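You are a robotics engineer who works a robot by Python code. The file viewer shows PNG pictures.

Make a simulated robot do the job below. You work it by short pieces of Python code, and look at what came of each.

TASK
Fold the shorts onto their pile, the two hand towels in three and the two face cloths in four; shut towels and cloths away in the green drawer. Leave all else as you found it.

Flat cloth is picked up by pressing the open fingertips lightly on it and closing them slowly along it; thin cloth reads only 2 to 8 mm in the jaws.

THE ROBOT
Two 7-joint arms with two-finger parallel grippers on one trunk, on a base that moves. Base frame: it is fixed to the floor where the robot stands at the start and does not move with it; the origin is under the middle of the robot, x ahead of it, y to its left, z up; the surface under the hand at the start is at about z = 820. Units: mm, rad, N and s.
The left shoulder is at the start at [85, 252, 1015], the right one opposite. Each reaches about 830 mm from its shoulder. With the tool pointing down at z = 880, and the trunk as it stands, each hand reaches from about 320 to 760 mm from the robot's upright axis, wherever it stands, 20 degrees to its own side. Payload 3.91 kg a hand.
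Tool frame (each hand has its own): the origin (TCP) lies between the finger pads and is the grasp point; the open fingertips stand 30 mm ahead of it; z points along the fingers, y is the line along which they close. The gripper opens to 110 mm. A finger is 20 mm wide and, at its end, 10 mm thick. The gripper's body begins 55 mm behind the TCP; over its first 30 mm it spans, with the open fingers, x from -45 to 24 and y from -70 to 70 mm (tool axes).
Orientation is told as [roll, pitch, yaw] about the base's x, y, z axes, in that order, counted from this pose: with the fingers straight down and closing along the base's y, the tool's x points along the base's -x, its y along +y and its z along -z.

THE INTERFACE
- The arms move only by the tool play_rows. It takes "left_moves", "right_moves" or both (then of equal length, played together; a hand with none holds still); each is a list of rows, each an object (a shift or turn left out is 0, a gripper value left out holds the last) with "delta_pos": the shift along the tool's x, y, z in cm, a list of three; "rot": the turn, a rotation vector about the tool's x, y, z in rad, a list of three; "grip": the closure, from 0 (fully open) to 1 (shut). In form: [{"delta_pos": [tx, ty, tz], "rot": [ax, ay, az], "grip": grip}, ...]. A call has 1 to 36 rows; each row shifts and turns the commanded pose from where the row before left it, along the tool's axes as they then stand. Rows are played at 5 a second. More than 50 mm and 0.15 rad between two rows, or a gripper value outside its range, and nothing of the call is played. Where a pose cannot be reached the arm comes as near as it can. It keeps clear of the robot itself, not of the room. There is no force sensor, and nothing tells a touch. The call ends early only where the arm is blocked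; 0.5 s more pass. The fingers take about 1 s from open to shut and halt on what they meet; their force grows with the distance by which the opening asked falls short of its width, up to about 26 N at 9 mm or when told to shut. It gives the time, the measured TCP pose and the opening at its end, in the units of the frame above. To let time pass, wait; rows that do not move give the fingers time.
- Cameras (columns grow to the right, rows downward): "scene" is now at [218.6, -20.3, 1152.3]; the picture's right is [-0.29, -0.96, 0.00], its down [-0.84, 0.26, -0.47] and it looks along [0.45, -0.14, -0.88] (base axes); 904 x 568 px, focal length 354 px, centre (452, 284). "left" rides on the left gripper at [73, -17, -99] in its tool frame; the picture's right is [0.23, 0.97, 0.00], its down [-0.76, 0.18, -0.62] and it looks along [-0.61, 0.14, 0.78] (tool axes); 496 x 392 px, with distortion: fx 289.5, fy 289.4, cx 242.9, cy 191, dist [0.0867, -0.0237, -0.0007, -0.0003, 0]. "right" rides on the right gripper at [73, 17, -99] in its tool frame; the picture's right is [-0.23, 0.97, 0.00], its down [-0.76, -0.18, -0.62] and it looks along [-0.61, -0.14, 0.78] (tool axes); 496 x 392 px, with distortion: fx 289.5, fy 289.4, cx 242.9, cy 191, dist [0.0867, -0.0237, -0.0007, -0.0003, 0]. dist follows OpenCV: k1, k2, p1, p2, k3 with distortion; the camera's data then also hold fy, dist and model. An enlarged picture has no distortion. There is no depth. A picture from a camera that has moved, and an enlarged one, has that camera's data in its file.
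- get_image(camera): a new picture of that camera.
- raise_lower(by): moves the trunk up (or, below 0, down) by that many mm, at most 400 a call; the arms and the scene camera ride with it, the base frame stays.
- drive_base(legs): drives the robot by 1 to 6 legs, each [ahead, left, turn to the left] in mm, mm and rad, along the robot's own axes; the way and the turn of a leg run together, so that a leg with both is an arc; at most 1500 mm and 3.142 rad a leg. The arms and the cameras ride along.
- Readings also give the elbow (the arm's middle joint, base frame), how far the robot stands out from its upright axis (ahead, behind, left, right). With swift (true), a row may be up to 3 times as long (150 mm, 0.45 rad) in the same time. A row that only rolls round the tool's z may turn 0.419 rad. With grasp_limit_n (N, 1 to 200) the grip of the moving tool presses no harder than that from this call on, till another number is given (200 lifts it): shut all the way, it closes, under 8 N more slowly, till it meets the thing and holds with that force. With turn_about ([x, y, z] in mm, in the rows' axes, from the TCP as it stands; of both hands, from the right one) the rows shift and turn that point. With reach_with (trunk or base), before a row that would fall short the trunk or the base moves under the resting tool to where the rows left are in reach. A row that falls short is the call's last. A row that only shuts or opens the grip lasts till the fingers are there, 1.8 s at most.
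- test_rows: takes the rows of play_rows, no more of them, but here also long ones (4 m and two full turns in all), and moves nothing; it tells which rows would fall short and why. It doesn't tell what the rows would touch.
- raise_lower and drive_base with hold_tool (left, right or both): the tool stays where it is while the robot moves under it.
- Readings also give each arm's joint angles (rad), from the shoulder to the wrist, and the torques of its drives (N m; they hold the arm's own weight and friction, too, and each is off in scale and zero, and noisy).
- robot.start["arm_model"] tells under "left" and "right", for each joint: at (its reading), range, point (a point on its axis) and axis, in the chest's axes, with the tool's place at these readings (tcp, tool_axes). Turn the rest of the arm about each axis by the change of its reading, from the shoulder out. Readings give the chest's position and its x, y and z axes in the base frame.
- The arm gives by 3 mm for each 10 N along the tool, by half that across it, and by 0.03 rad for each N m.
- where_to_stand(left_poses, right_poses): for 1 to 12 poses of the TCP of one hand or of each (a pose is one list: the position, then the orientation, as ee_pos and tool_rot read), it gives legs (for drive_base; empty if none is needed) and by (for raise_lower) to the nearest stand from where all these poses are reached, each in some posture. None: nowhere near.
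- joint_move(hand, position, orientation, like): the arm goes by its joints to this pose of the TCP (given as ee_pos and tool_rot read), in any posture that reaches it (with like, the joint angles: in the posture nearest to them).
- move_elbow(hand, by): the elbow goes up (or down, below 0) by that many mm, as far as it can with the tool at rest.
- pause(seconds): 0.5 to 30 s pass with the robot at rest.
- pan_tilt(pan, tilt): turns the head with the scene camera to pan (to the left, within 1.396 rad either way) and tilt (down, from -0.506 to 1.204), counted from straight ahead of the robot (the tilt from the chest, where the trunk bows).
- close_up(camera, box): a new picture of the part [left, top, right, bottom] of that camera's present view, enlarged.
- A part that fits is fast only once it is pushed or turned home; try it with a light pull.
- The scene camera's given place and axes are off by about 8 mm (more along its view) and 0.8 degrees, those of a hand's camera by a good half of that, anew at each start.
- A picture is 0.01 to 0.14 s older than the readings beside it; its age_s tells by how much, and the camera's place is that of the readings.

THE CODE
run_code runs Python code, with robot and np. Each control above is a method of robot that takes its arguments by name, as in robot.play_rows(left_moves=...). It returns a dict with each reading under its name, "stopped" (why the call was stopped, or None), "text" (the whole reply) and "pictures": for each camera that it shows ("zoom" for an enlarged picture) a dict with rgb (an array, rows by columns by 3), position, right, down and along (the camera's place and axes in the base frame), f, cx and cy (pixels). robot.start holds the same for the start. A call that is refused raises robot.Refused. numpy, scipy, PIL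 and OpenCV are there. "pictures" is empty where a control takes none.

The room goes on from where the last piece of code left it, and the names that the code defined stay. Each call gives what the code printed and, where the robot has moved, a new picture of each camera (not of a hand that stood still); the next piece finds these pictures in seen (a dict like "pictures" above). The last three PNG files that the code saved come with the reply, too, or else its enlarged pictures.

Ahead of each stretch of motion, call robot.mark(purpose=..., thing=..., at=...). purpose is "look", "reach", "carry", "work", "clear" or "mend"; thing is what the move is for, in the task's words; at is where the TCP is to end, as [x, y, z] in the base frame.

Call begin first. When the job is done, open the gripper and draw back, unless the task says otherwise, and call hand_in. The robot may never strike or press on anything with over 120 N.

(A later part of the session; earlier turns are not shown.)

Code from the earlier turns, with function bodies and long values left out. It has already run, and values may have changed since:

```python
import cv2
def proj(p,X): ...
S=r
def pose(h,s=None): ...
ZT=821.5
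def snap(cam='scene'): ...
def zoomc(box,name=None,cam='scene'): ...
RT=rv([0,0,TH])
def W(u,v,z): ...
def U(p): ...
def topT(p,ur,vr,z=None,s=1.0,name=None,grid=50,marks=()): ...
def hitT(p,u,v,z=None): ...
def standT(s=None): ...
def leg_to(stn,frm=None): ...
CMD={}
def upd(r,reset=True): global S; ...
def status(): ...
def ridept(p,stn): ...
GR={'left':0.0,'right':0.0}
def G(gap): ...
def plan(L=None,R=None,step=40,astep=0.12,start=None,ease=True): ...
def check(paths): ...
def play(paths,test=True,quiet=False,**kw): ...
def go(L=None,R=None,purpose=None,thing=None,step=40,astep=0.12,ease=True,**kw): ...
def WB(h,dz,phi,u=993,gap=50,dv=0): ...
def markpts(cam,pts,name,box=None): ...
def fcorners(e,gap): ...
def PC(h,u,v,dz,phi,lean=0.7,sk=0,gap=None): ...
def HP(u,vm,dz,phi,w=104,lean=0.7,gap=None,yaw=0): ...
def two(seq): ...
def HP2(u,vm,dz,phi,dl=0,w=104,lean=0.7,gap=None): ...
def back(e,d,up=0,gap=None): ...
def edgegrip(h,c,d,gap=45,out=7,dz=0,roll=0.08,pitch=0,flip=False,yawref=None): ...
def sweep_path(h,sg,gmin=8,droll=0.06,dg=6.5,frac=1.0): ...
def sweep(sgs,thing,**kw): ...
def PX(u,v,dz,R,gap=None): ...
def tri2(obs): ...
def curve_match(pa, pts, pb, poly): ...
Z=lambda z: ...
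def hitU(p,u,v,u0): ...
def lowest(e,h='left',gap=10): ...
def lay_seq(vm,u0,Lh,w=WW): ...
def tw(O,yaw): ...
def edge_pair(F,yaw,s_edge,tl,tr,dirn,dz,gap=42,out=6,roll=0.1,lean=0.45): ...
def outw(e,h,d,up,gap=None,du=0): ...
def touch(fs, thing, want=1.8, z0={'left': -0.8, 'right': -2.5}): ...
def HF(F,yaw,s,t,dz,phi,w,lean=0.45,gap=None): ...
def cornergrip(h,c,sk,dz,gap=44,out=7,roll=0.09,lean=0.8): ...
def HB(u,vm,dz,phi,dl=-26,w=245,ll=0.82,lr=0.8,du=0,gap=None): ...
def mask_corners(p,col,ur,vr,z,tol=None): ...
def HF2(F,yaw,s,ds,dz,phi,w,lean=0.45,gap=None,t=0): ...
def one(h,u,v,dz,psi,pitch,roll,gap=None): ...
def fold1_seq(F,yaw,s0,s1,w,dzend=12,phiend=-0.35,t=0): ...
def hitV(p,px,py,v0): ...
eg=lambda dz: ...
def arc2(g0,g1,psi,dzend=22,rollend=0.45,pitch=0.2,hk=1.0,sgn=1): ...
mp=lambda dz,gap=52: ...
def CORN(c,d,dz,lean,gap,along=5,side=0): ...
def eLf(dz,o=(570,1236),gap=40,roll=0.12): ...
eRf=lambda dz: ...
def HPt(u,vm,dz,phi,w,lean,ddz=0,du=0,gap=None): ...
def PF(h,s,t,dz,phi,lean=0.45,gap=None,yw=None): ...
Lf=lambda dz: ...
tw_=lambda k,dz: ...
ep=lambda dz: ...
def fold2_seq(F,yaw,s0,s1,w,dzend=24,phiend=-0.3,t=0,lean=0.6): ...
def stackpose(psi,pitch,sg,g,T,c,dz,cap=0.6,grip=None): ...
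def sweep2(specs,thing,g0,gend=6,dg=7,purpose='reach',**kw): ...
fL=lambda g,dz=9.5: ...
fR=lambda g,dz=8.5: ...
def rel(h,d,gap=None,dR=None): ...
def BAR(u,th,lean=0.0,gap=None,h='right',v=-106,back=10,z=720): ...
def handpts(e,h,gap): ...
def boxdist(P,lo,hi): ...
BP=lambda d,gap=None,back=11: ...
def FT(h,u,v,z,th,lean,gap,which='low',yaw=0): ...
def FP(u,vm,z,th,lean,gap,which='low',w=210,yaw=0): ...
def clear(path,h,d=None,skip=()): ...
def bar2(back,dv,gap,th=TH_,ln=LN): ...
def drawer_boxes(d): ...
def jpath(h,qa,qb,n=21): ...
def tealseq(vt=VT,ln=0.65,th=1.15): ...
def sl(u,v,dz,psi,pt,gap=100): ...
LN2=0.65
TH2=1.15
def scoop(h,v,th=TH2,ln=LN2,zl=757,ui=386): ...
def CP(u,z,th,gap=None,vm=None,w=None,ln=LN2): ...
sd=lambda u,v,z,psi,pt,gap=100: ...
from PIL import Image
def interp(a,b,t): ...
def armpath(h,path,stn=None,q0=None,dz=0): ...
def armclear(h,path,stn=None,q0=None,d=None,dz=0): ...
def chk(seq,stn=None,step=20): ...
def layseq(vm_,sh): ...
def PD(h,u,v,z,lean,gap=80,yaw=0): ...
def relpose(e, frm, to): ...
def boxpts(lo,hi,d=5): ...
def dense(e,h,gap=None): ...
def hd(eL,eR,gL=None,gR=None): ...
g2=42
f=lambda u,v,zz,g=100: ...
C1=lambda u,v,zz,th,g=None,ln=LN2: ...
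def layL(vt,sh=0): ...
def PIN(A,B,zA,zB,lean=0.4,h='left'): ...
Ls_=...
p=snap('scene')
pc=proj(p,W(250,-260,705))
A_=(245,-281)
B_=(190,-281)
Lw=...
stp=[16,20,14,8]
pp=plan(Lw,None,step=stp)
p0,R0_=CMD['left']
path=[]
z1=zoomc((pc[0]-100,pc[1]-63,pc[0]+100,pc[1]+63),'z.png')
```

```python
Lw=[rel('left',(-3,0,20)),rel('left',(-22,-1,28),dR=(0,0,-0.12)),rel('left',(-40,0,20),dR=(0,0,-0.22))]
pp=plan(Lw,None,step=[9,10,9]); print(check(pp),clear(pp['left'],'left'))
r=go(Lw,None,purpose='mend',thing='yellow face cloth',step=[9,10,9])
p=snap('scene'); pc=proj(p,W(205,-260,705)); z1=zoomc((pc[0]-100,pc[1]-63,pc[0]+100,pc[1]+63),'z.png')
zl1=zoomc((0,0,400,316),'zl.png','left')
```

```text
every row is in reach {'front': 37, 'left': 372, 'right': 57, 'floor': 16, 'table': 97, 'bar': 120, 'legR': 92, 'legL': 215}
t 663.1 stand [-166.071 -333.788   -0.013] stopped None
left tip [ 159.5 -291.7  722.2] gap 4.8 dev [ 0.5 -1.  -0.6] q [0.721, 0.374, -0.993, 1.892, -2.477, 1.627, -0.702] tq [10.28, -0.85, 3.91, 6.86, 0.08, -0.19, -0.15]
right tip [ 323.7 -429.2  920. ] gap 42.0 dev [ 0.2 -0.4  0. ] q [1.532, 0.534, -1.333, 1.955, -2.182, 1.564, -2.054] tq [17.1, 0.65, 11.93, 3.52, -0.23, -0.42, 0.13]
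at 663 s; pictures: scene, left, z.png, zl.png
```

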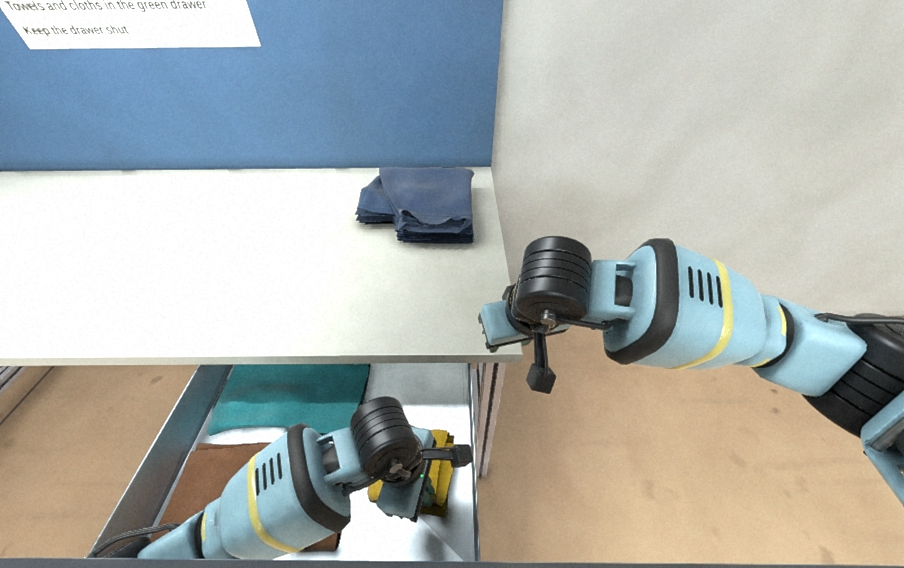

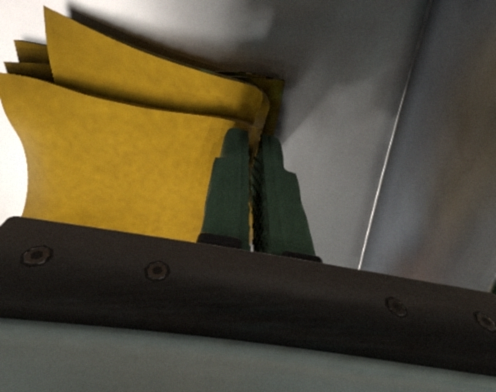

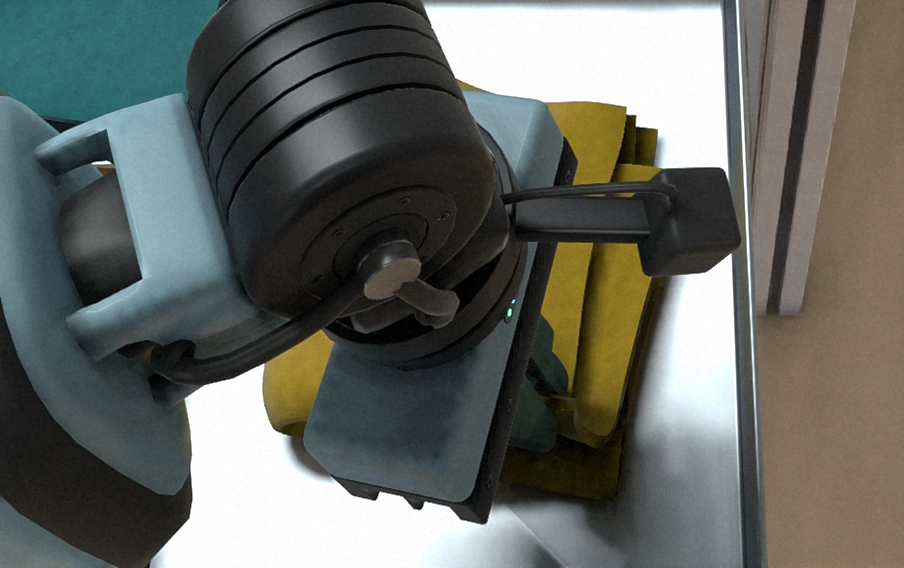

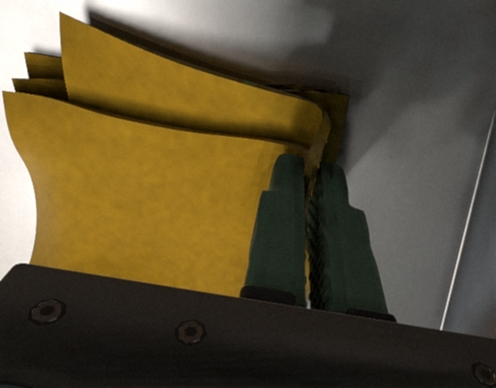

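```python
Lw=[rel('left',(-1,0,-10)),rel('left',(-10,2,-10),gap=30),rel('left',(-8,6,14),gap=34),rel('left',(5,20,42),gap=40)]
pp=plan(Lw,None,step=[6,5,12,18]); print(check(pp),clear(pp['left'],'left'))
r=go(Lw,None,purpose='mend',thing='yellow face cloth',step=[6,5,12,18])
z1=zoomc((pc[0]-100,pc[1]-63,pc[0]+100,pc[1]+63),'z.png')
zl1=zoomc((0,0,400,316),'zl.png','left')
```

```text
every row is in reach {'front': 23, 'left': 360, 'right': 57, 'floor': 20, 'table': 122, 'bar': 106, 'legR': 79, 'legL': 208}
t 665.6 stand [-166.071 -333.788   -0.013] stopped None
left tip [ 164.6 -271.3  764.3] gap 39.6 dev [ 0.6 -0.5 -0.5] q [0.757, 0.429, -0.944, 2.009, -2.395, 1.716, -0.668] tq [10.37, 0.37, 4.16, 6.66, 0.01, -0.25, -0.07]
right tip [ 323.7 -429.2  919.9] gap 42.0 dev [ 0.2 -0.4 -0.1] q [1.532, 0.534, -1.333, 1.955, -2.182, 1.564, -2.054] tq [17.99, 0.08, 11.28, 3.3, -0.18, -0.33, 0.18]
at 666 s; pictures: scene, left, z.png, zl.png
```

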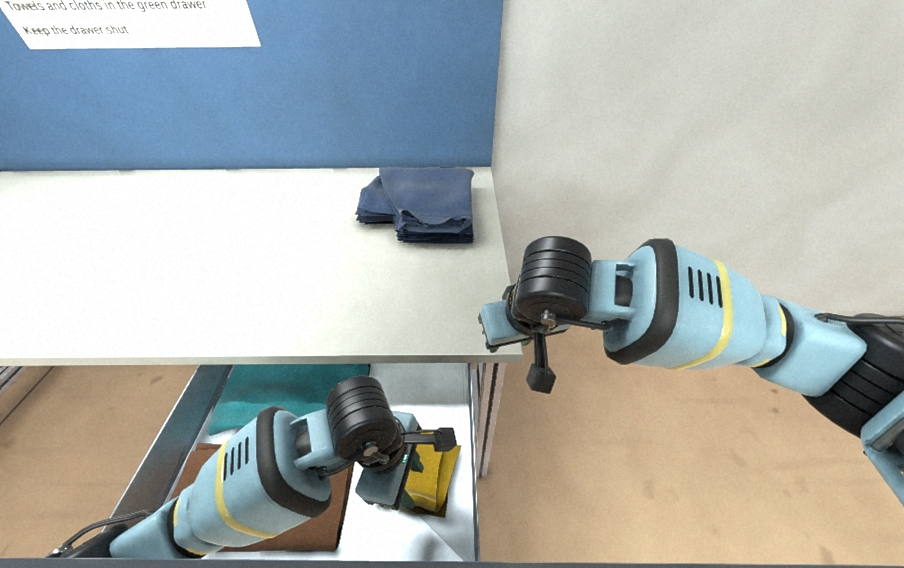

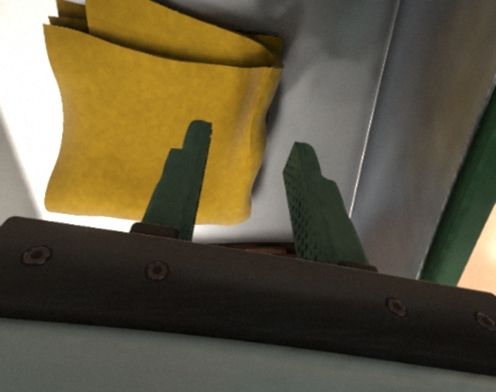

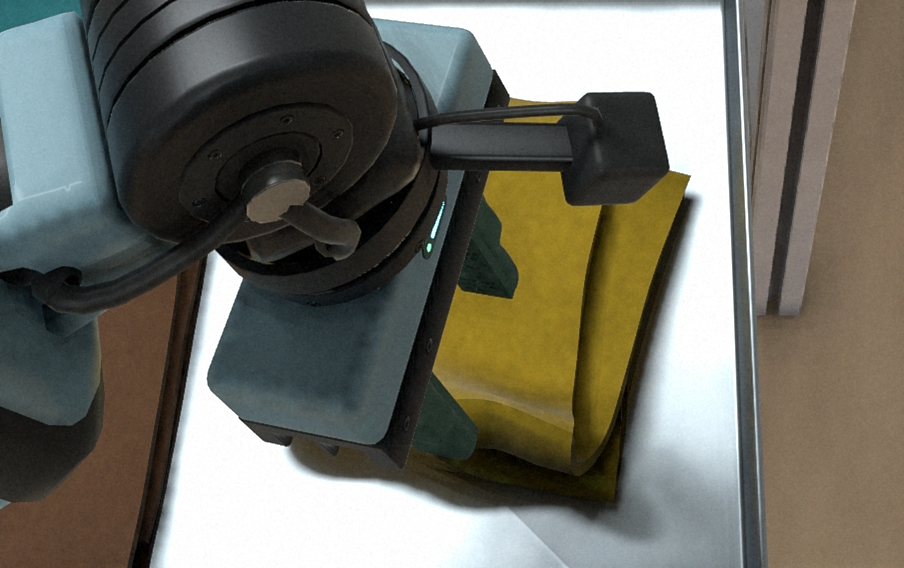

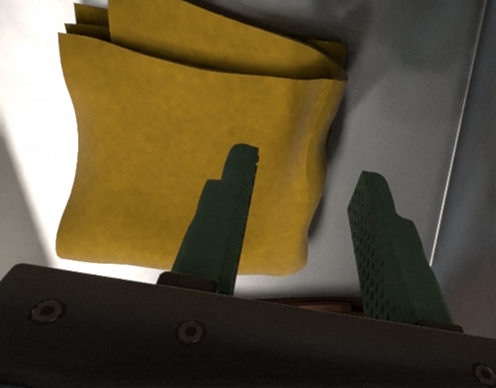

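```python
Lt=FT('left',185,-85,850,1.0,LN2,88)
Lw=[C1(168,-215,815,0.3,60,0.4),C1(190,-125,870,0.7,80,0.6),Lt,Lt]
Rw=[sd(300,-415,905,0.15,0.28,g2),sd(235,-320,850,-0.05,0.16,g2),sd(206,-264,745,-0.17,0.12,g2),sd(205,-262,698.0,-0.17,0.12,g2)]
stp=[35,40,35,12]
pp=plan(Lw,Rw,step=stp); print(check(pp),clear(pp['left'],'left'),clear(pp['right'],'right'),armclear('right',pp['right']),[hd(x,y) for x,y in zip(pp['left'],pp['right'])])
Rs_=[sd(215,-262,697.8,-0.17,0.14,g2),sd(280,-260,697.8,-0.08,0.4,g2),sd(352,-259,697.8,0,0.68,g2)]
p2=plan(None,Rs_,step=[8,16,16],start={'right':Rw[-1][:2]}); print(clear(p2['right'],'right'),check(plan(Lw,Rw+Rs_)))
o=armpath('right',pp['right']+p2['right']); print(np.round(o[len(pp['right'])-1][0],2),np.round(o[-1][0],2),armclear('right',pp['right']+p2['right']))
```

```text
every row is in reach {'front': 58, 'left': 154, 'right': 87, 'floor': 79, 'table': 128, 'bar': 136, 'legR': 104, 'legL': 146} {'front': 45, 'left': 348, 'right': 30, 'floor': 8, 'table': 99, 'bar': 128, 'legR': 100, 'legL': 210} {'front': 181, 'left': 440, 'right': 155, 'table': 203, 'err': np.float64(0.4)} [96, 109, 121, 130, 139, 137, 133, 118, 111, 107, 100, 97, 96, 96, 96, 96]
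{'front': 47, 'left': 345, 'right': 30, 'floor': 7, 'table': 27, 'bar': 130, 'legR': 101, 'legL': 211} every row is in reach
[ 1.19 -0.02 -1.57  1.37 -2.41  1.45 -1.53] [ 1.29 -0.1  -1.77  1.11 -2.84  1.16 -1.5 ] {'front': 180, 'left': 429, 'right': 131, 'table': 156, 'err': np.float64(0.4)}
at 666 s; pictures: scene
```

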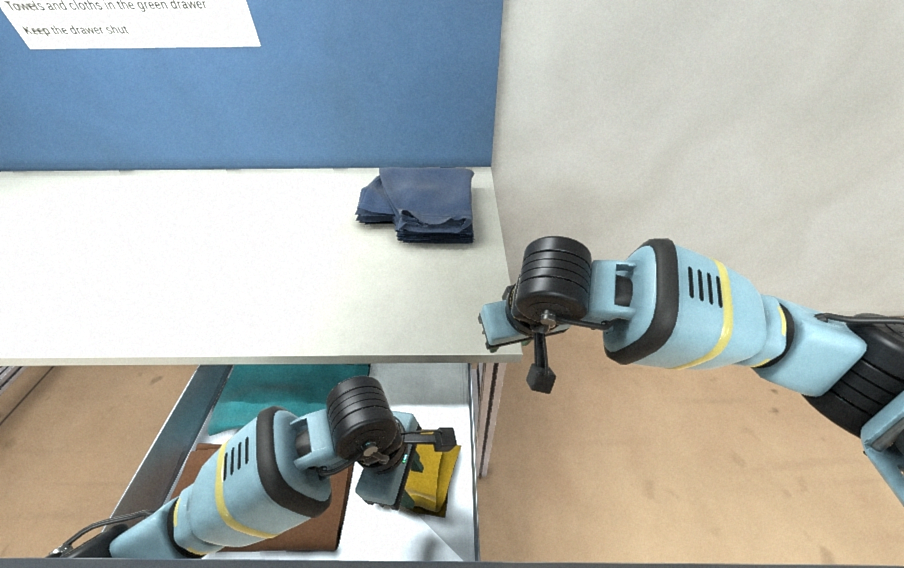

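```python
Rw=[sd(300,-415,905,0.18,0.28,g2),sd(235,-320,850,0.06,0.16,g2),sd(207,-264,745,-0.02,0.12,g2),sd(206,-262,698.0,-0.02,0.12,g2)]
r=go(Lw,Rw,purpose='reach',thing='yellow face cloth',step=stp)
print([np.round(U(c),1) for c in fcorners(pose('right'),g2)])
Rs_=[sd(216,-262,697.8,-0.02,0.14,g2),sd(280,-260,697.8,0.06,0.4,g2),sd(350,-258,697.8,0.15,0.66,g2)]
p2=plan(None,Rs_,step=[8,16,16]); print(clear(p2['right'],'right'),check(p2),np.round(armpath('right',p2['right'])[-1][0],2))
z1=zoomc((pc[0]-100,pc[1]-63,pc[0]+100,pc[1]+63),'z.png')
```

```text
t 668.9 stand [-166.071 -333.788   -0.013] stopped None
left tip [209.2 -85.2 886.2] gap 87.6 dev [ 0.4 -0.3 -0.7] q [-0.339, 1.241, -0.019, 2.327, -2.536, 0.145, -0.946] tq [3.79, 7.85, 5.24, 5.16, -0.09, -1.05, -0.03]
right tip [ 215.9 -261.6  701.5] gap 42.0 dev [0.  0.7 2.3] q [1.215, -0.016, -1.593, 1.379, -2.388, 1.428, -1.669] tq [13.25, -4.41, 7.95, 4.54, -0.01, -0.47, 0.15]
[array([ 225.4, -282.8,  702.7]), array([ 205.5, -282.4,  700.4]), array([ 226.2, -240.8,  702.6]), array([ 206.4, -240.4,  700.3])]
{'front': 48, 'left': 348, 'right': 28, 'floor': 7, 'table': 16, 'bar': 126, 'legR': 98, 'legL': 221} every row is in reach [ 1.28 -0.04 -1.74  1.17 -2.84  1.08 -1.65]
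at 669 s; pictures: scene, right, left, z.png
```

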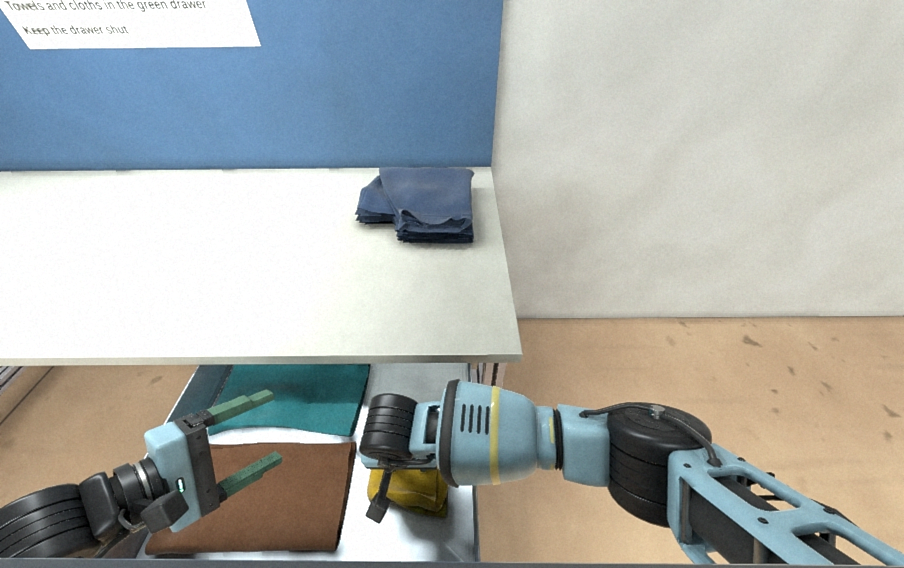

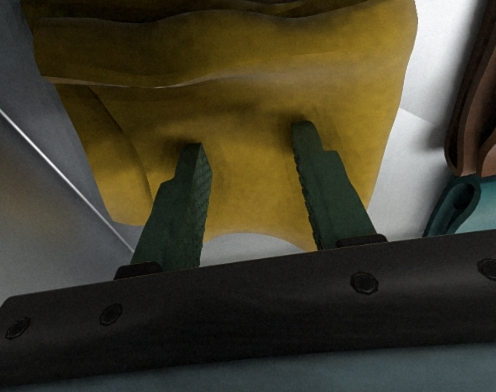

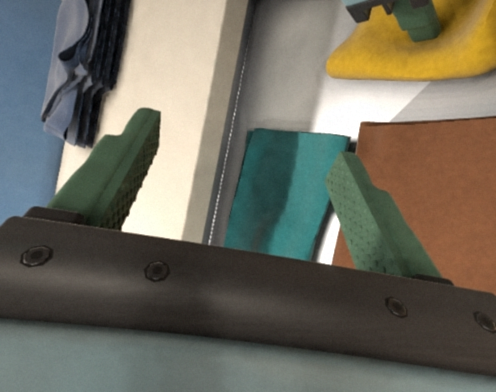

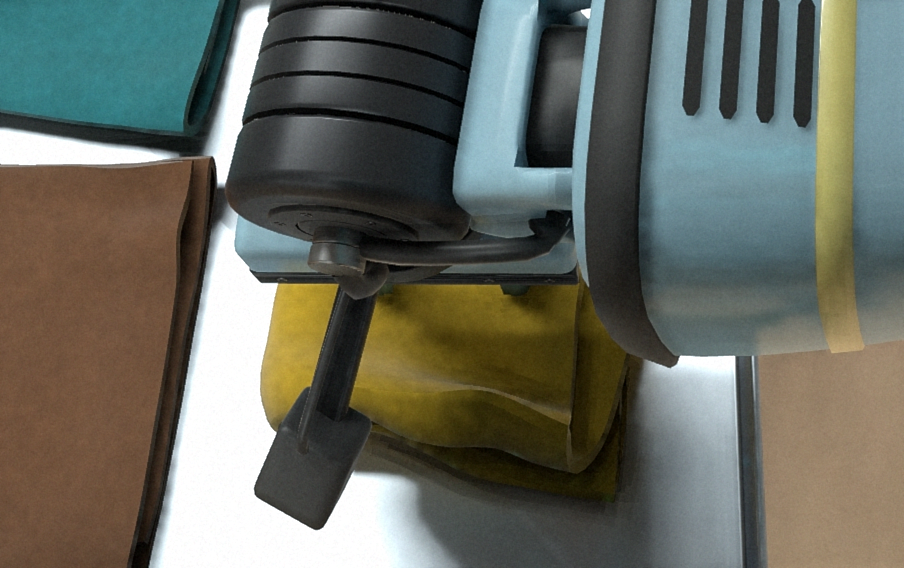

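```python
Rs_=[sd(216,-262,698.2,-0.02,0.14,g2),sd(280,-260,698.2,0.06,0.42,g2),sd(349,-258,698.2,0.15,0.68,g2)]
p2=plan(None,Rs_,step=[8,16,14]); print(clear(p2['right'],'right'),check(p2))
r=go(None,Rs_,purpose='carry',thing='yellow face cloth',step=[8,16,14])
p=snap('scene'); pc=proj(p,W(340,-260,705)); z1=zoomc((pc[0]-100,pc[1]-63,pc[0]+100,pc[1]+63),'z.png')
```

```text
{'front': 48, 'left': 349, 'right': 27, 'floor': 8, 'table': 19, 'bar': 126, 'legR': 99, 'legL': 221} every row is in reach
t 671.4 stand [-166.171 -333.782   -0.013] stopped None
left tip [209.1 -85.6 886.6] gap 87.6 dev [ 0.3 -0.7 -0.3] q [-0.335, 1.239, -0.024, 2.327, -2.536, 0.147, -0.946] tq [4.18, 8.7, 5.48, 4.99, -0.26, -1.04, -0.16]
right tip [ 356.2 -256.3  706.3] gap 42.0 dev [-0.5  0.5  1.8] q [1.435, -0.084, -1.986, 1.189, -2.717, 1.031, -1.438] tq [15.83, -2.63, 8.17, 1.08, -0.01, -0.16, 0.24]
at 671 s; pictures: scene, right, z.png
```

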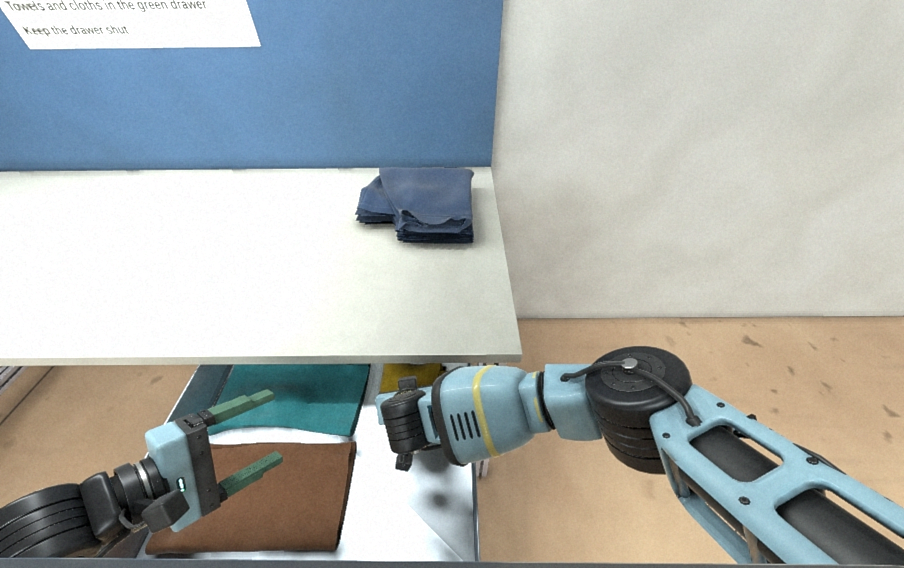

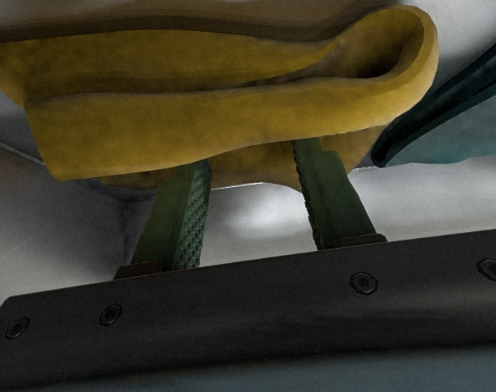

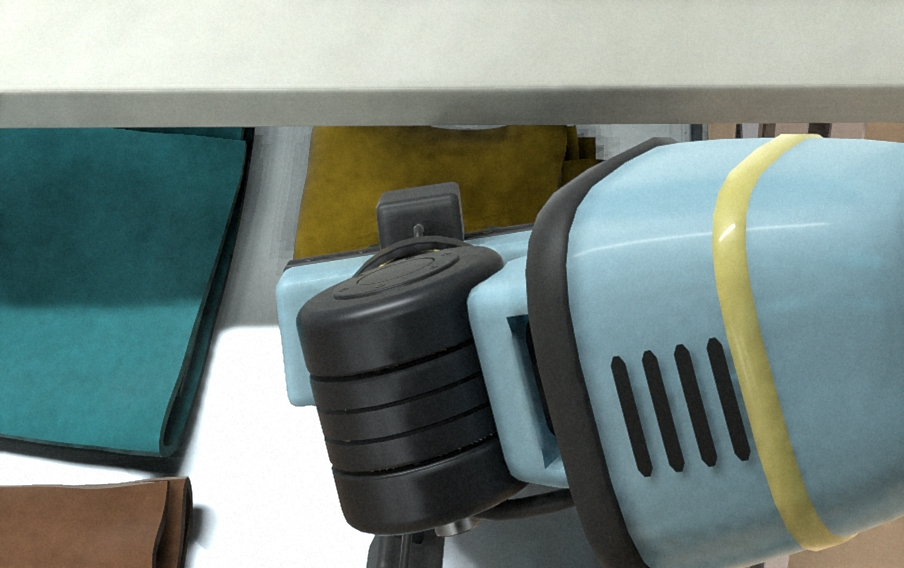

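```python
a=standT()
Rt=relpose(sl(400,1190-90,85,0.15,0.6,g2),(-55,1190,0),a)
Rw=[sd(340,-258,728,0.15,0.68,g2),sd(312,-275,790,0.15,0.66,g2),sd(295,-340,870,0.15,0.62,g2),Rt]
stp=[14,28,40,40]
pp=plan(None,Rw,step=stp); print(check(pp),clear(pp['right'],'right'),armclear('right',pp['right']))
r=go(None,Rw,purpose='clear',thing='yellow face cloth',step=stp)
print(r['stands out'],U(r['left_elbow']))
z1=zoomc((pc[0]-100,pc[1]-53,pc[0]+100,pc[1]+73),'z.png')
topT(z1,(200,440),(-380,-140),z=700,s=3,name='t.png',grid=20)
```

```text
every row is in reach {'front': 102, 'left': 350, 'right': 27, 'floor': 13, 'table': 20, 'bar': 181, 'legR': 146, 'legL': 262} {'front': 181, 'left': 448, 'right': 131, 'table': 160, 'err': np.float64(0.4)}
t 674.1 stand [-166.071 -333.788   -0.013] stopped None
left tip [209.6 -85.3 886.3] gap 87.6 dev [ 0.8 -0.4 -0.6] q [-0.335, 1.241, -0.024, 2.327, -2.536, 0.145, -0.948] tq [4.49, 8.1, 5.5, 5.43, -0.18, -0.92, -0.05]
right tip [ 296.2 -428.5  912.3] gap 42.0 dev [0.5 0.  0.2] q [1.847, 0.562, -1.841, 2.192, -2.419, 1.36, -1.499] tq [17.16, 0.53, 11.87, 2.9, -0.39, -0.04, 0.23]
[480.0, 280.0, 640.0, 470.0] [-159.468  230.805 1093.2  ]
at 674 s; pictures: scene, right, z.png, t.png
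```

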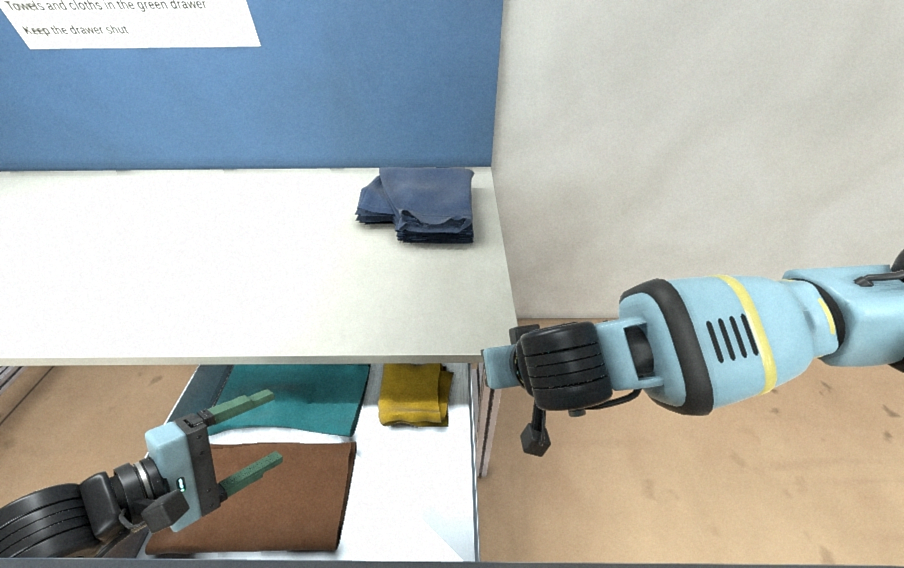

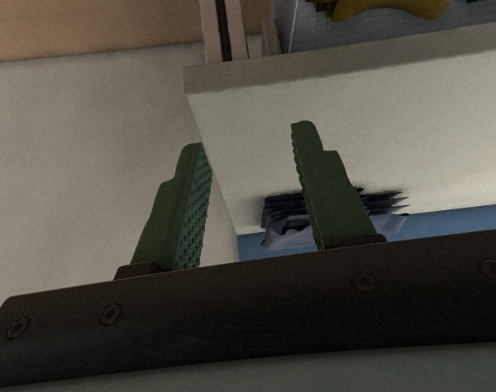

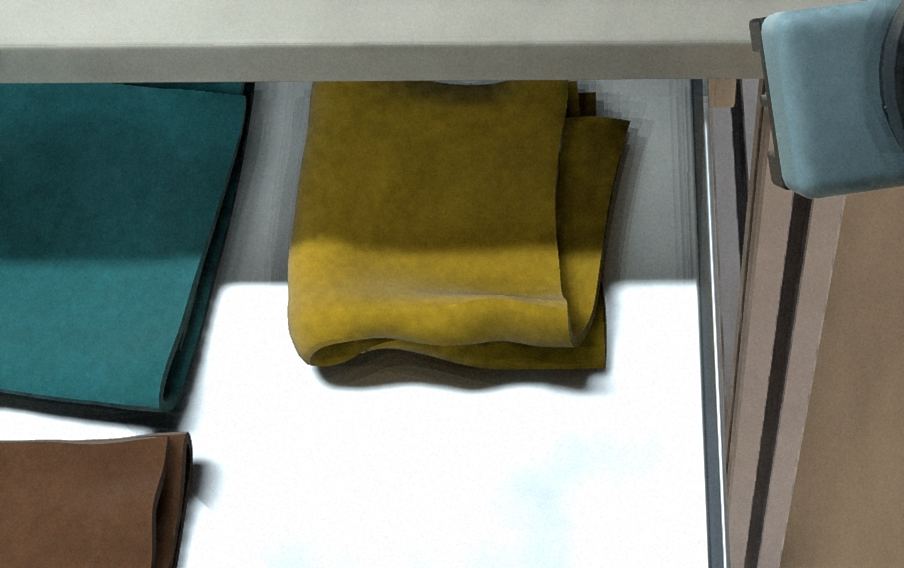

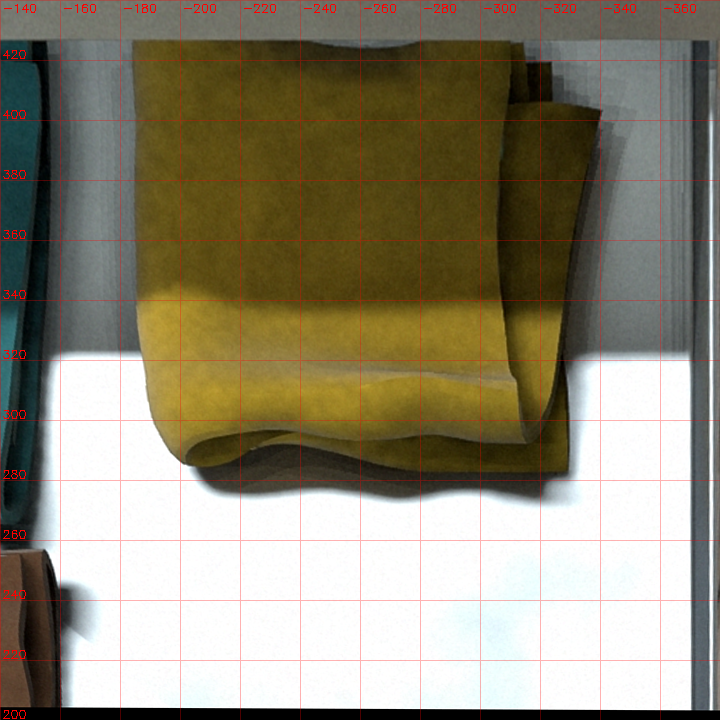

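```python
stn=(-55,1190,0); mid=np.array([-140,430,0])
legs=[leg_to(mid),leg_to(stn,frm=mid)]; print(legs)
robot.mark(purpose='reach',thing='pink face cloth',at=[float(x) for x in ridept(CMD['right'][0],stn)])
r=robot.drive_base(legs=legs); upd(r); status()
p=snap('scene'); topT(p,(520,820),(1090,1390),z=ZT+12,s=2.6,name='t.png')
pc=proj(p,W(660,1238,ZT+15)); z=zoomc((pc[0]-75,pc[1]-47,pc[0]+75,pc[1]+47),'z.png')
```

```text
[[21.106056916600394, 763.946986861683, 0.012999999999999998], [85.0, 760.0, 0.0]]
t 687.8 stand [ -55.612 1169.915   -0.005] stopped None
left tip [ 319.3 1426.2  886.4] gap 87.6 dev [0. 0. 0.] q [-0.335, 1.241, -0.024, 2.327, -2.536, 0.145, -0.948] tq [3.61, 8.32, 5.5, 5.45, -0.23, -0.96, -0.01]
right tip [ 409.9 1084.3  912.1] gap 42.0 dev [0. 0. 0.] q [1.847, 0.562, -1.843, 2.192, -2.419, 1.361, -1.497] tq [16.75, 0.36, 11.6, 1.82, -0.5, -0.11, 0.17]
at 688 s; pictures: scene, right, left, t.png, z.png
```

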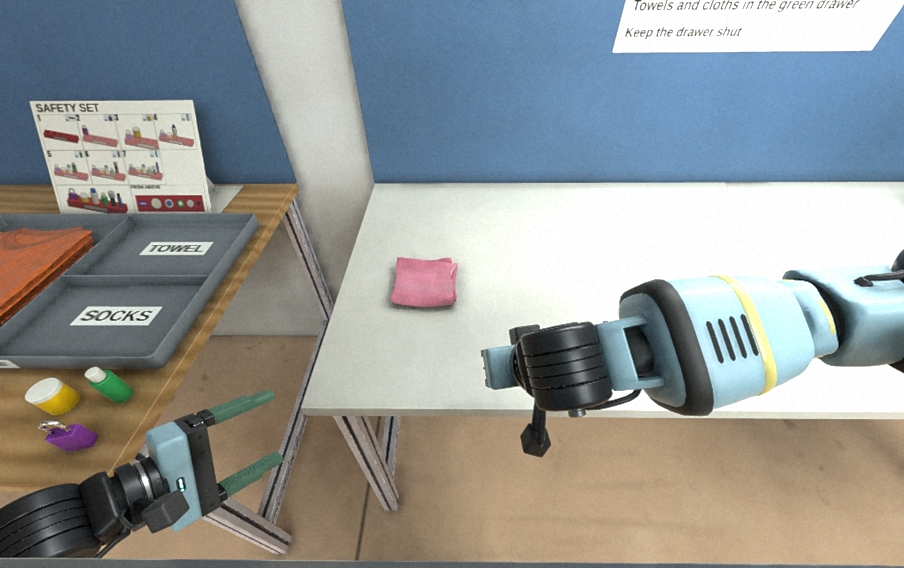

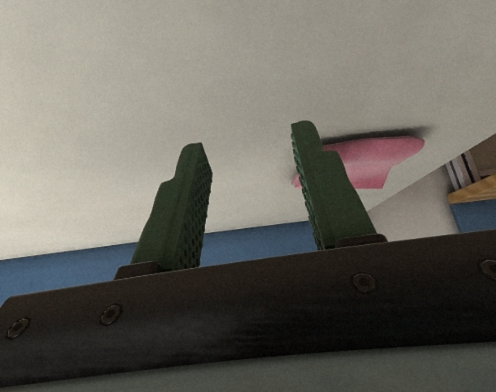

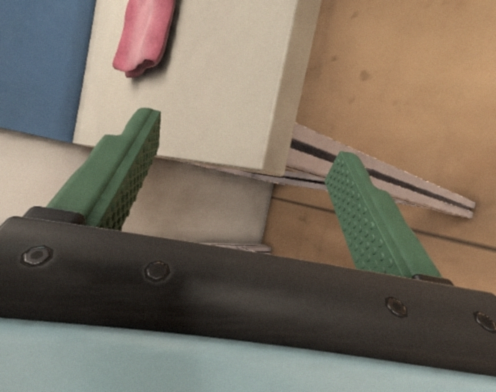

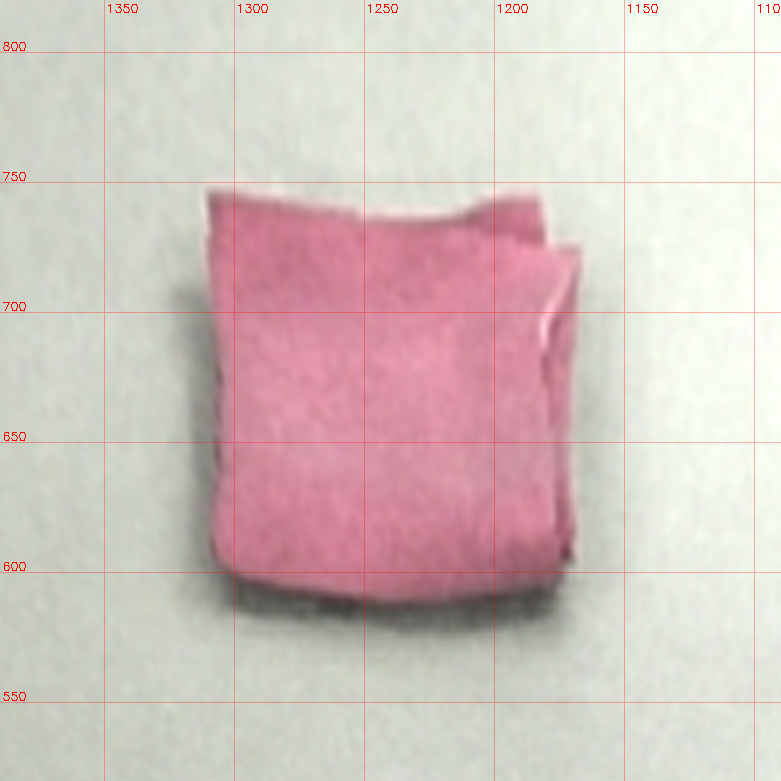

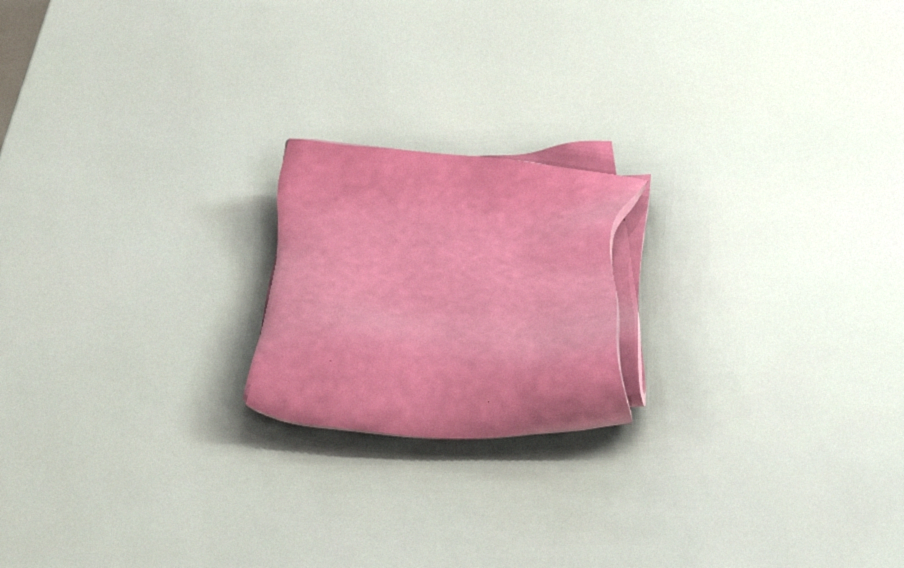

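```python
for ps,pt,uu in((0.15,0.77,662),(0.25,0.78,662),(0.3,0.8,662),(0.25,0.8,657)):
    RA=[sl(540,1175,95,ps,0.68,g2),sl(uu-12,1234,60,ps,pt-0.01,g2),sl(uu,1238,30,ps,pt,g2),sl(uu,1238,10.0,ps,pt,g2)]
    pp=plan(None,RA,step=[45,40,22,9]); o=armpath('right',pp['right']); print(ps,pt,uu,np.round(o[-1][0],2),check(pp),round(handpts(RA[-1],'right',g2)[-44:-36,2].min()-ZT))
for e in(FT('left',272,1310,782,TH2,LN2,96),FT('left',358,1232,820,TH2,LN2,12),C1(320,1265,935,.52)):
    print(np.round(armpath('left',plan([e],None)['left'])[-1][0],2))
```

```text
0.15 0.77 662 [ 1.61 -0.27 -1.78  0.45 -2.27  0.7  -2.13] every row is in reach 33
0.25 0.78 662 [ 1.62 -0.21 -1.79  0.55 -2.25  0.64 -2.19] every row is in reach 31
0.3 0.8 662 [ 1.63 -0.17 -1.8   0.61 -2.26  0.61 -2.19] every row is in reach 28
0.25 0.8 657 [ 1.63 -0.17 -1.81  0.65 -2.33  0.66 -2.08] every row is in reach 28
[-0.14  0.72 -0.41  2.25 -2.84  0.24 -1.25]
[ 0.15  0.45 -0.54  2.11 -2.84  0.45 -1.34]
[ 0.63  0.75 -0.59  2.48 -2.31  1.26 -0.65]
at 688 s; pictures: scene
```

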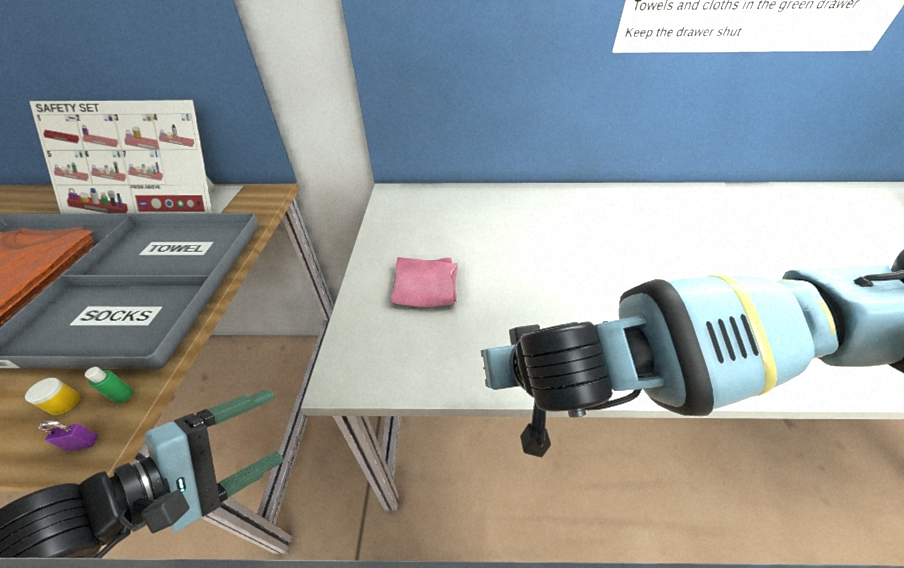

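```python
ps,pt,uu=0.25,0.79,660
RA=[sl(540,1175,95,0.2,0.68,g2),sl(uu-12,1234,60,ps,pt-0.01,g2),sl(uu,1238,30,ps,pt,g2),sl(uu,1238,10.0,ps,pt,g2)]
r=go(None,RA,purpose='reach',thing='pink face cloth',step=[45,40,22,9])
print([np.round(U(c),1) for c in fcorners(pose('right'),g2)])
fp=lambda u,v,zz,g=100:FT('left',u,v,zz,TH2,LN2,g)
LPf=fp(268,1310,783,96)
print(check(plan([LPf,fp(303,1280,770),fp(383,1228,760),fp(358,1228,820,14),C1(352,1228,852,1.05),C1(330,1240,890,.8),C1(322,1265,935,.55)],None)))
```

```text
t 690.8 stand [ -55.606 1170.015   -0.005] stopped None
left tip [ 319.1 1426.5  886.3] gap 87.6 dev [-0.2  0.3 -0.1] q [-0.335, 1.241, -0.026, 2.327, -2.536, 0.145, -0.948] tq [3.83, 8.23, 6.13, 5.5, -0.17, -0.96, -0.07]
right tip [ 667.4 1240.3  840.5] gap 42.0 dev [0.6 0.5 1.9] q [1.625, -0.187, -1.794, 0.597, -2.286, 0.651, -2.147] tq [19.36, -1.99, 6.48, -0.24, 0.06, -0.21, 0.21]
[array([ 679.5, 1221.7,  847.7]), array([ 665.9, 1218.2,  833.5]), array([ 669. , 1262.4,  847.6]), array([ 655.4, 1258.8,  833.3])]
every row is in reach
at 691 s; pictures: scene, right
```

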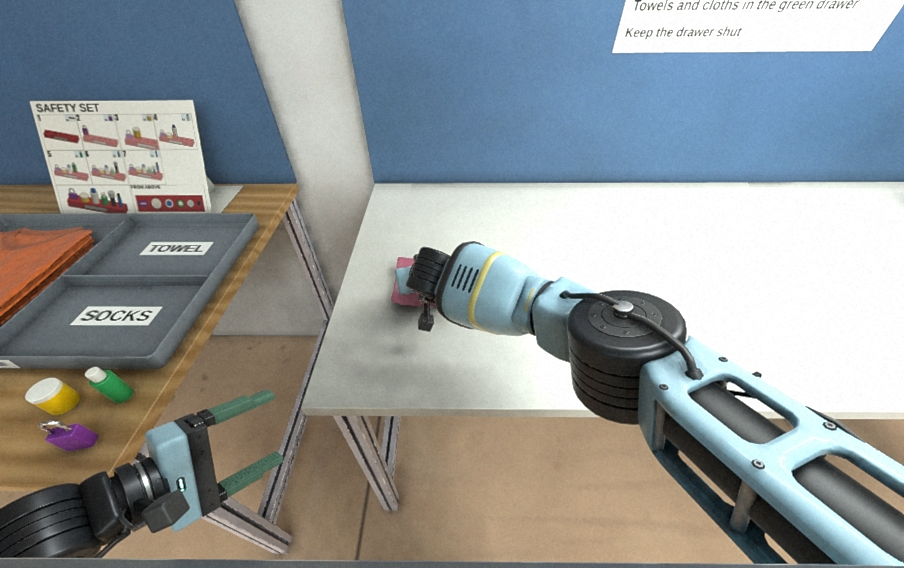

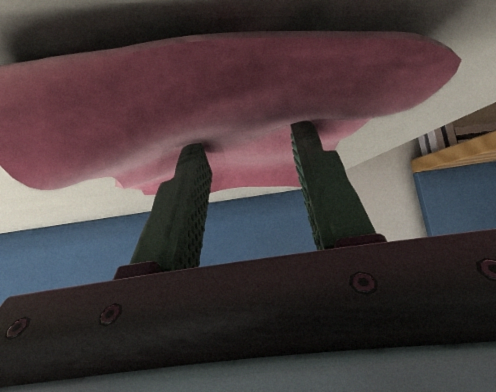

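```python
RS=[sl(650,1238,9.9,0.25,0.77,g2),sl(570,1239,10.0,0.25,0.6,g2),sl(480,1240,10.1,0.25,0.4,g2),sl(420,1240,10.2,0.25,0.25,g2),sl(394,1240,10.2,0.25,0.18,g2)]
a0=(CMD['left'][0],CMD['left'][1],GR['left'])
LP=[interp(a0,LPf,t) for t in(0.04,0.35,0.7,0.93,1.0)]
stp=[7,16,20,16,10]
pp=plan(LP,RS,step=stp); print(check(pp),min(hd(x,y) for x,y in zip(pp['left'],pp['right'])))
r=go(LP,RS,purpose='carry',thing='pink face cloth',step=stp); print(U(r['left_elbow']))
p=snap('scene'); pc=proj(p,W(385,1240,ZT+15))
z=zoomc((pc[0]-90,pc[1]-56,pc[0]+90,pc[1]+56),'z.png')
q=zoomc((0,0,496,392),None,'left')
im=q['rgb'].copy()
for uu,zz,col in((368,ZT,(255,0,0)),(368,ZT-30,(0,0,255)),(358,ZT,(0,255,0))):
    for vv in range(1100,1420,10):
        x,y=proj(q,W(uu,vv,zz)); cv2.circle(im,(int(round(float(x))),int(round(float(y)))),1,col,-1)
Image.fromarray(im).resize((992,784)).save('q.png')
```

```text
every row is in reach 50
t 695.2 stand [ -55.606 1170.015   -0.005] stopped None
left tip [ 287.4 1310.1  827.2] gap 96.0 dev [-0.2  0.1  0.3] q [-0.202, 0.611, -0.311, 2.262, -2.501, 0.29, -1.655] tq [-0.07, 3.81, 2.28, 8.66, -0.02, -1.04, -0.01]
right tip [ 405.1 1243.1  835.3] gap 42.0 dev [1.4 0.6 1.8] q [1.709, 0.038, -1.758, 1.499, -1.957, 1.309, -1.848] tq [16.55, -1.4, 9.84, 2.16, 0.33, -0.23, 0.22]
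[-130.44  1607.489  945.1  ]
at 695 s; pictures: scene, right, left, z.png, q.png
```

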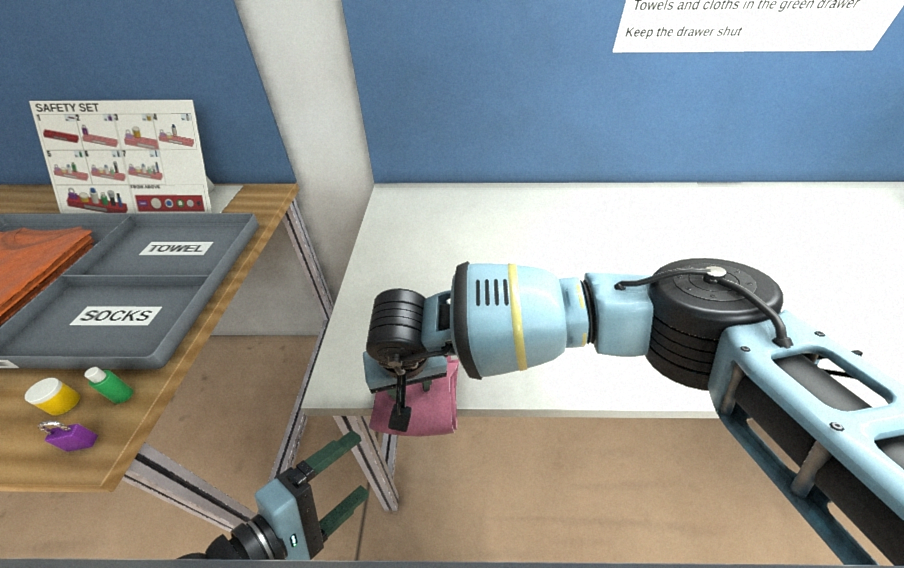

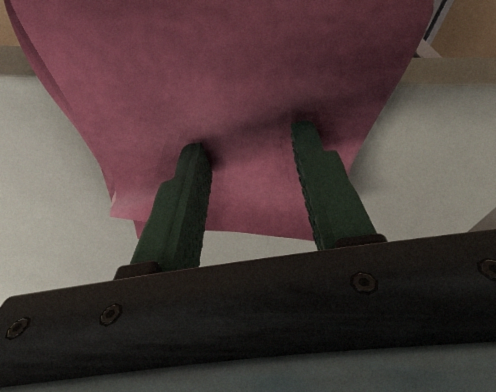

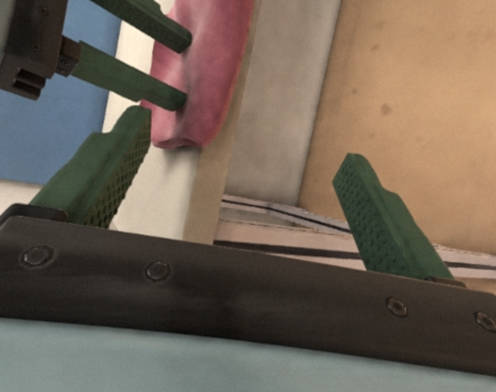

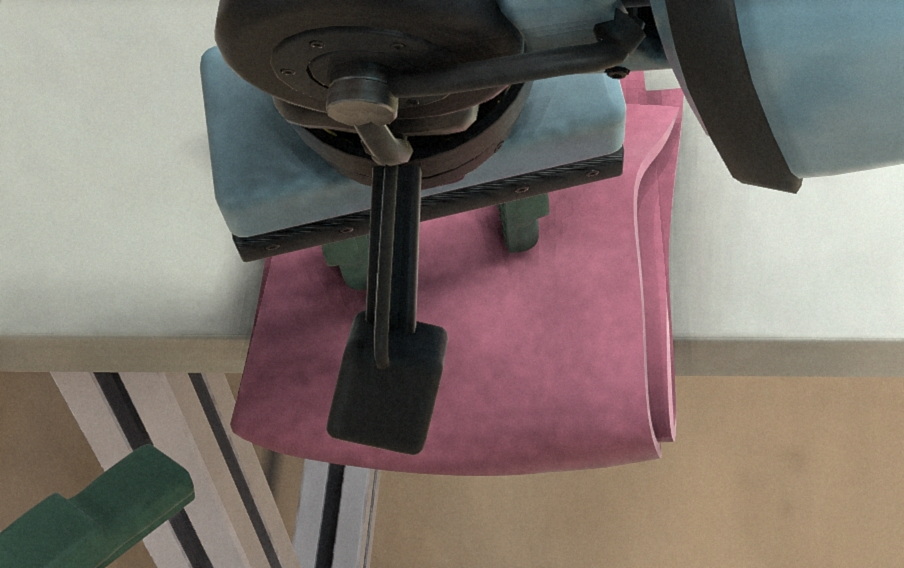

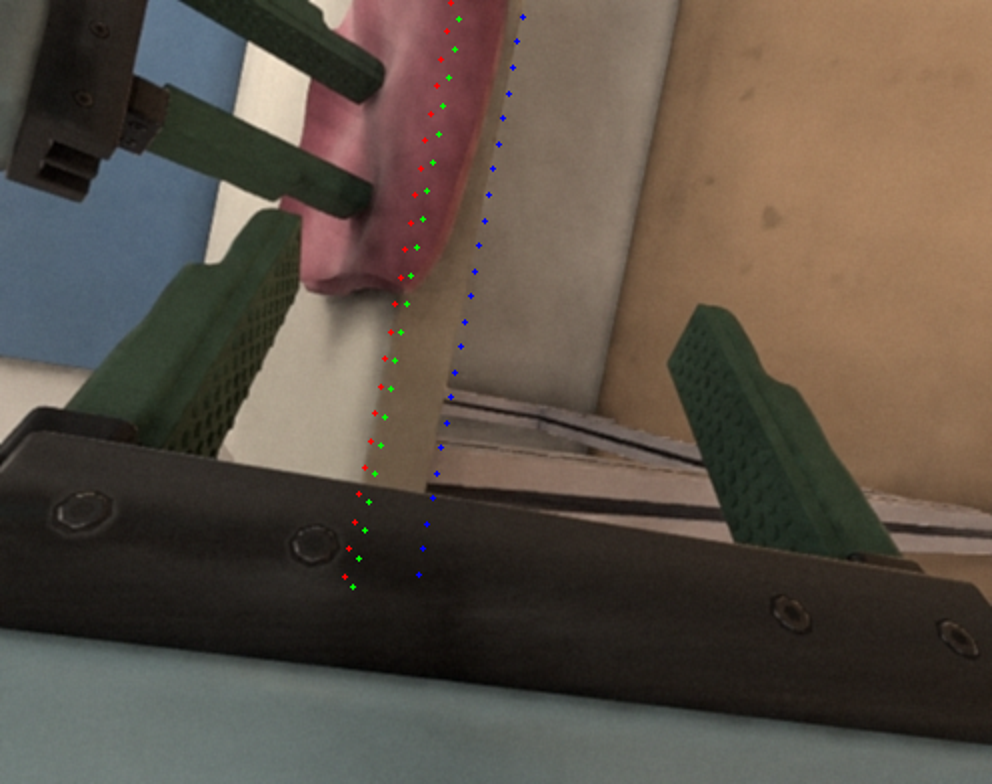

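```python
print(hitT(z,100,337,ZT),hitT(z,800,339,ZT),hitT(z,480,475,ZT+4))
vp=1226
Lw=[fp(298,1286,781),fp(313,1276,781),fp(332,1254,782),fp(355,vp,783)]
Rw=[sl(389,1240,10.2,0.25,0.18,g2),sl(393,1237,44,0.25,0.18,g2),sl(403,1180,78,0.25,0.25,g2),sl(410,1085,95,0.2,0.35,g2)]
stp=[14,16,28,30]
pp=plan(Lw,Rw,step=stp); print(check(pp),[hd(x,y) for x,y in zip(pp['left'],pp['right'])])
assert min(hd(x,y) for x,y in zip(pp['left'],pp['right']))>12
r=go(Lw,Rw,purpose='reach',thing='pink face cloth',step=stp)
z=zoomc((pc[0]-90,pc[1]-56,pc[0]+90,pc[1]+56),'z.png')
zl=zoomc((100,0,440,268),'zl.png','left')
```

```text
[ 373.277 1356.485  821.5  ] [ 373.989 1126.141  821.5  ] [ 327.523 1227.222  825.5  ]
every row is in reach [44, 35, 25, 24, 22, 23, 32, 44, 59, 77, 97, 108]
t 698.0 stand [ -55.606 1170.015   -0.005] stopped None
left tip [ 375.4 1226.   828.8] gap 100.2 dev [-0.  -0.   0.1] q [0.122, 0.288, -0.424, 2.08, -2.642, 0.534, -1.655] tq [4.44, 1.03, 1.45, 8.79, -0.01, -0.99, -0.08]
right tip [ 418.8 1086.5  919.7] gap 42.0 dev [-0.4 -0.3 -0.2] q [1.862, 0.546, -1.721, 2.021, -2.04, 1.34, -1.791] tq [18.18, -0.04, 11.18, 0.54, -0.11, -0.14, 0.19]
at 698 s; pictures: scene, right, left, z.png, zl.png
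```

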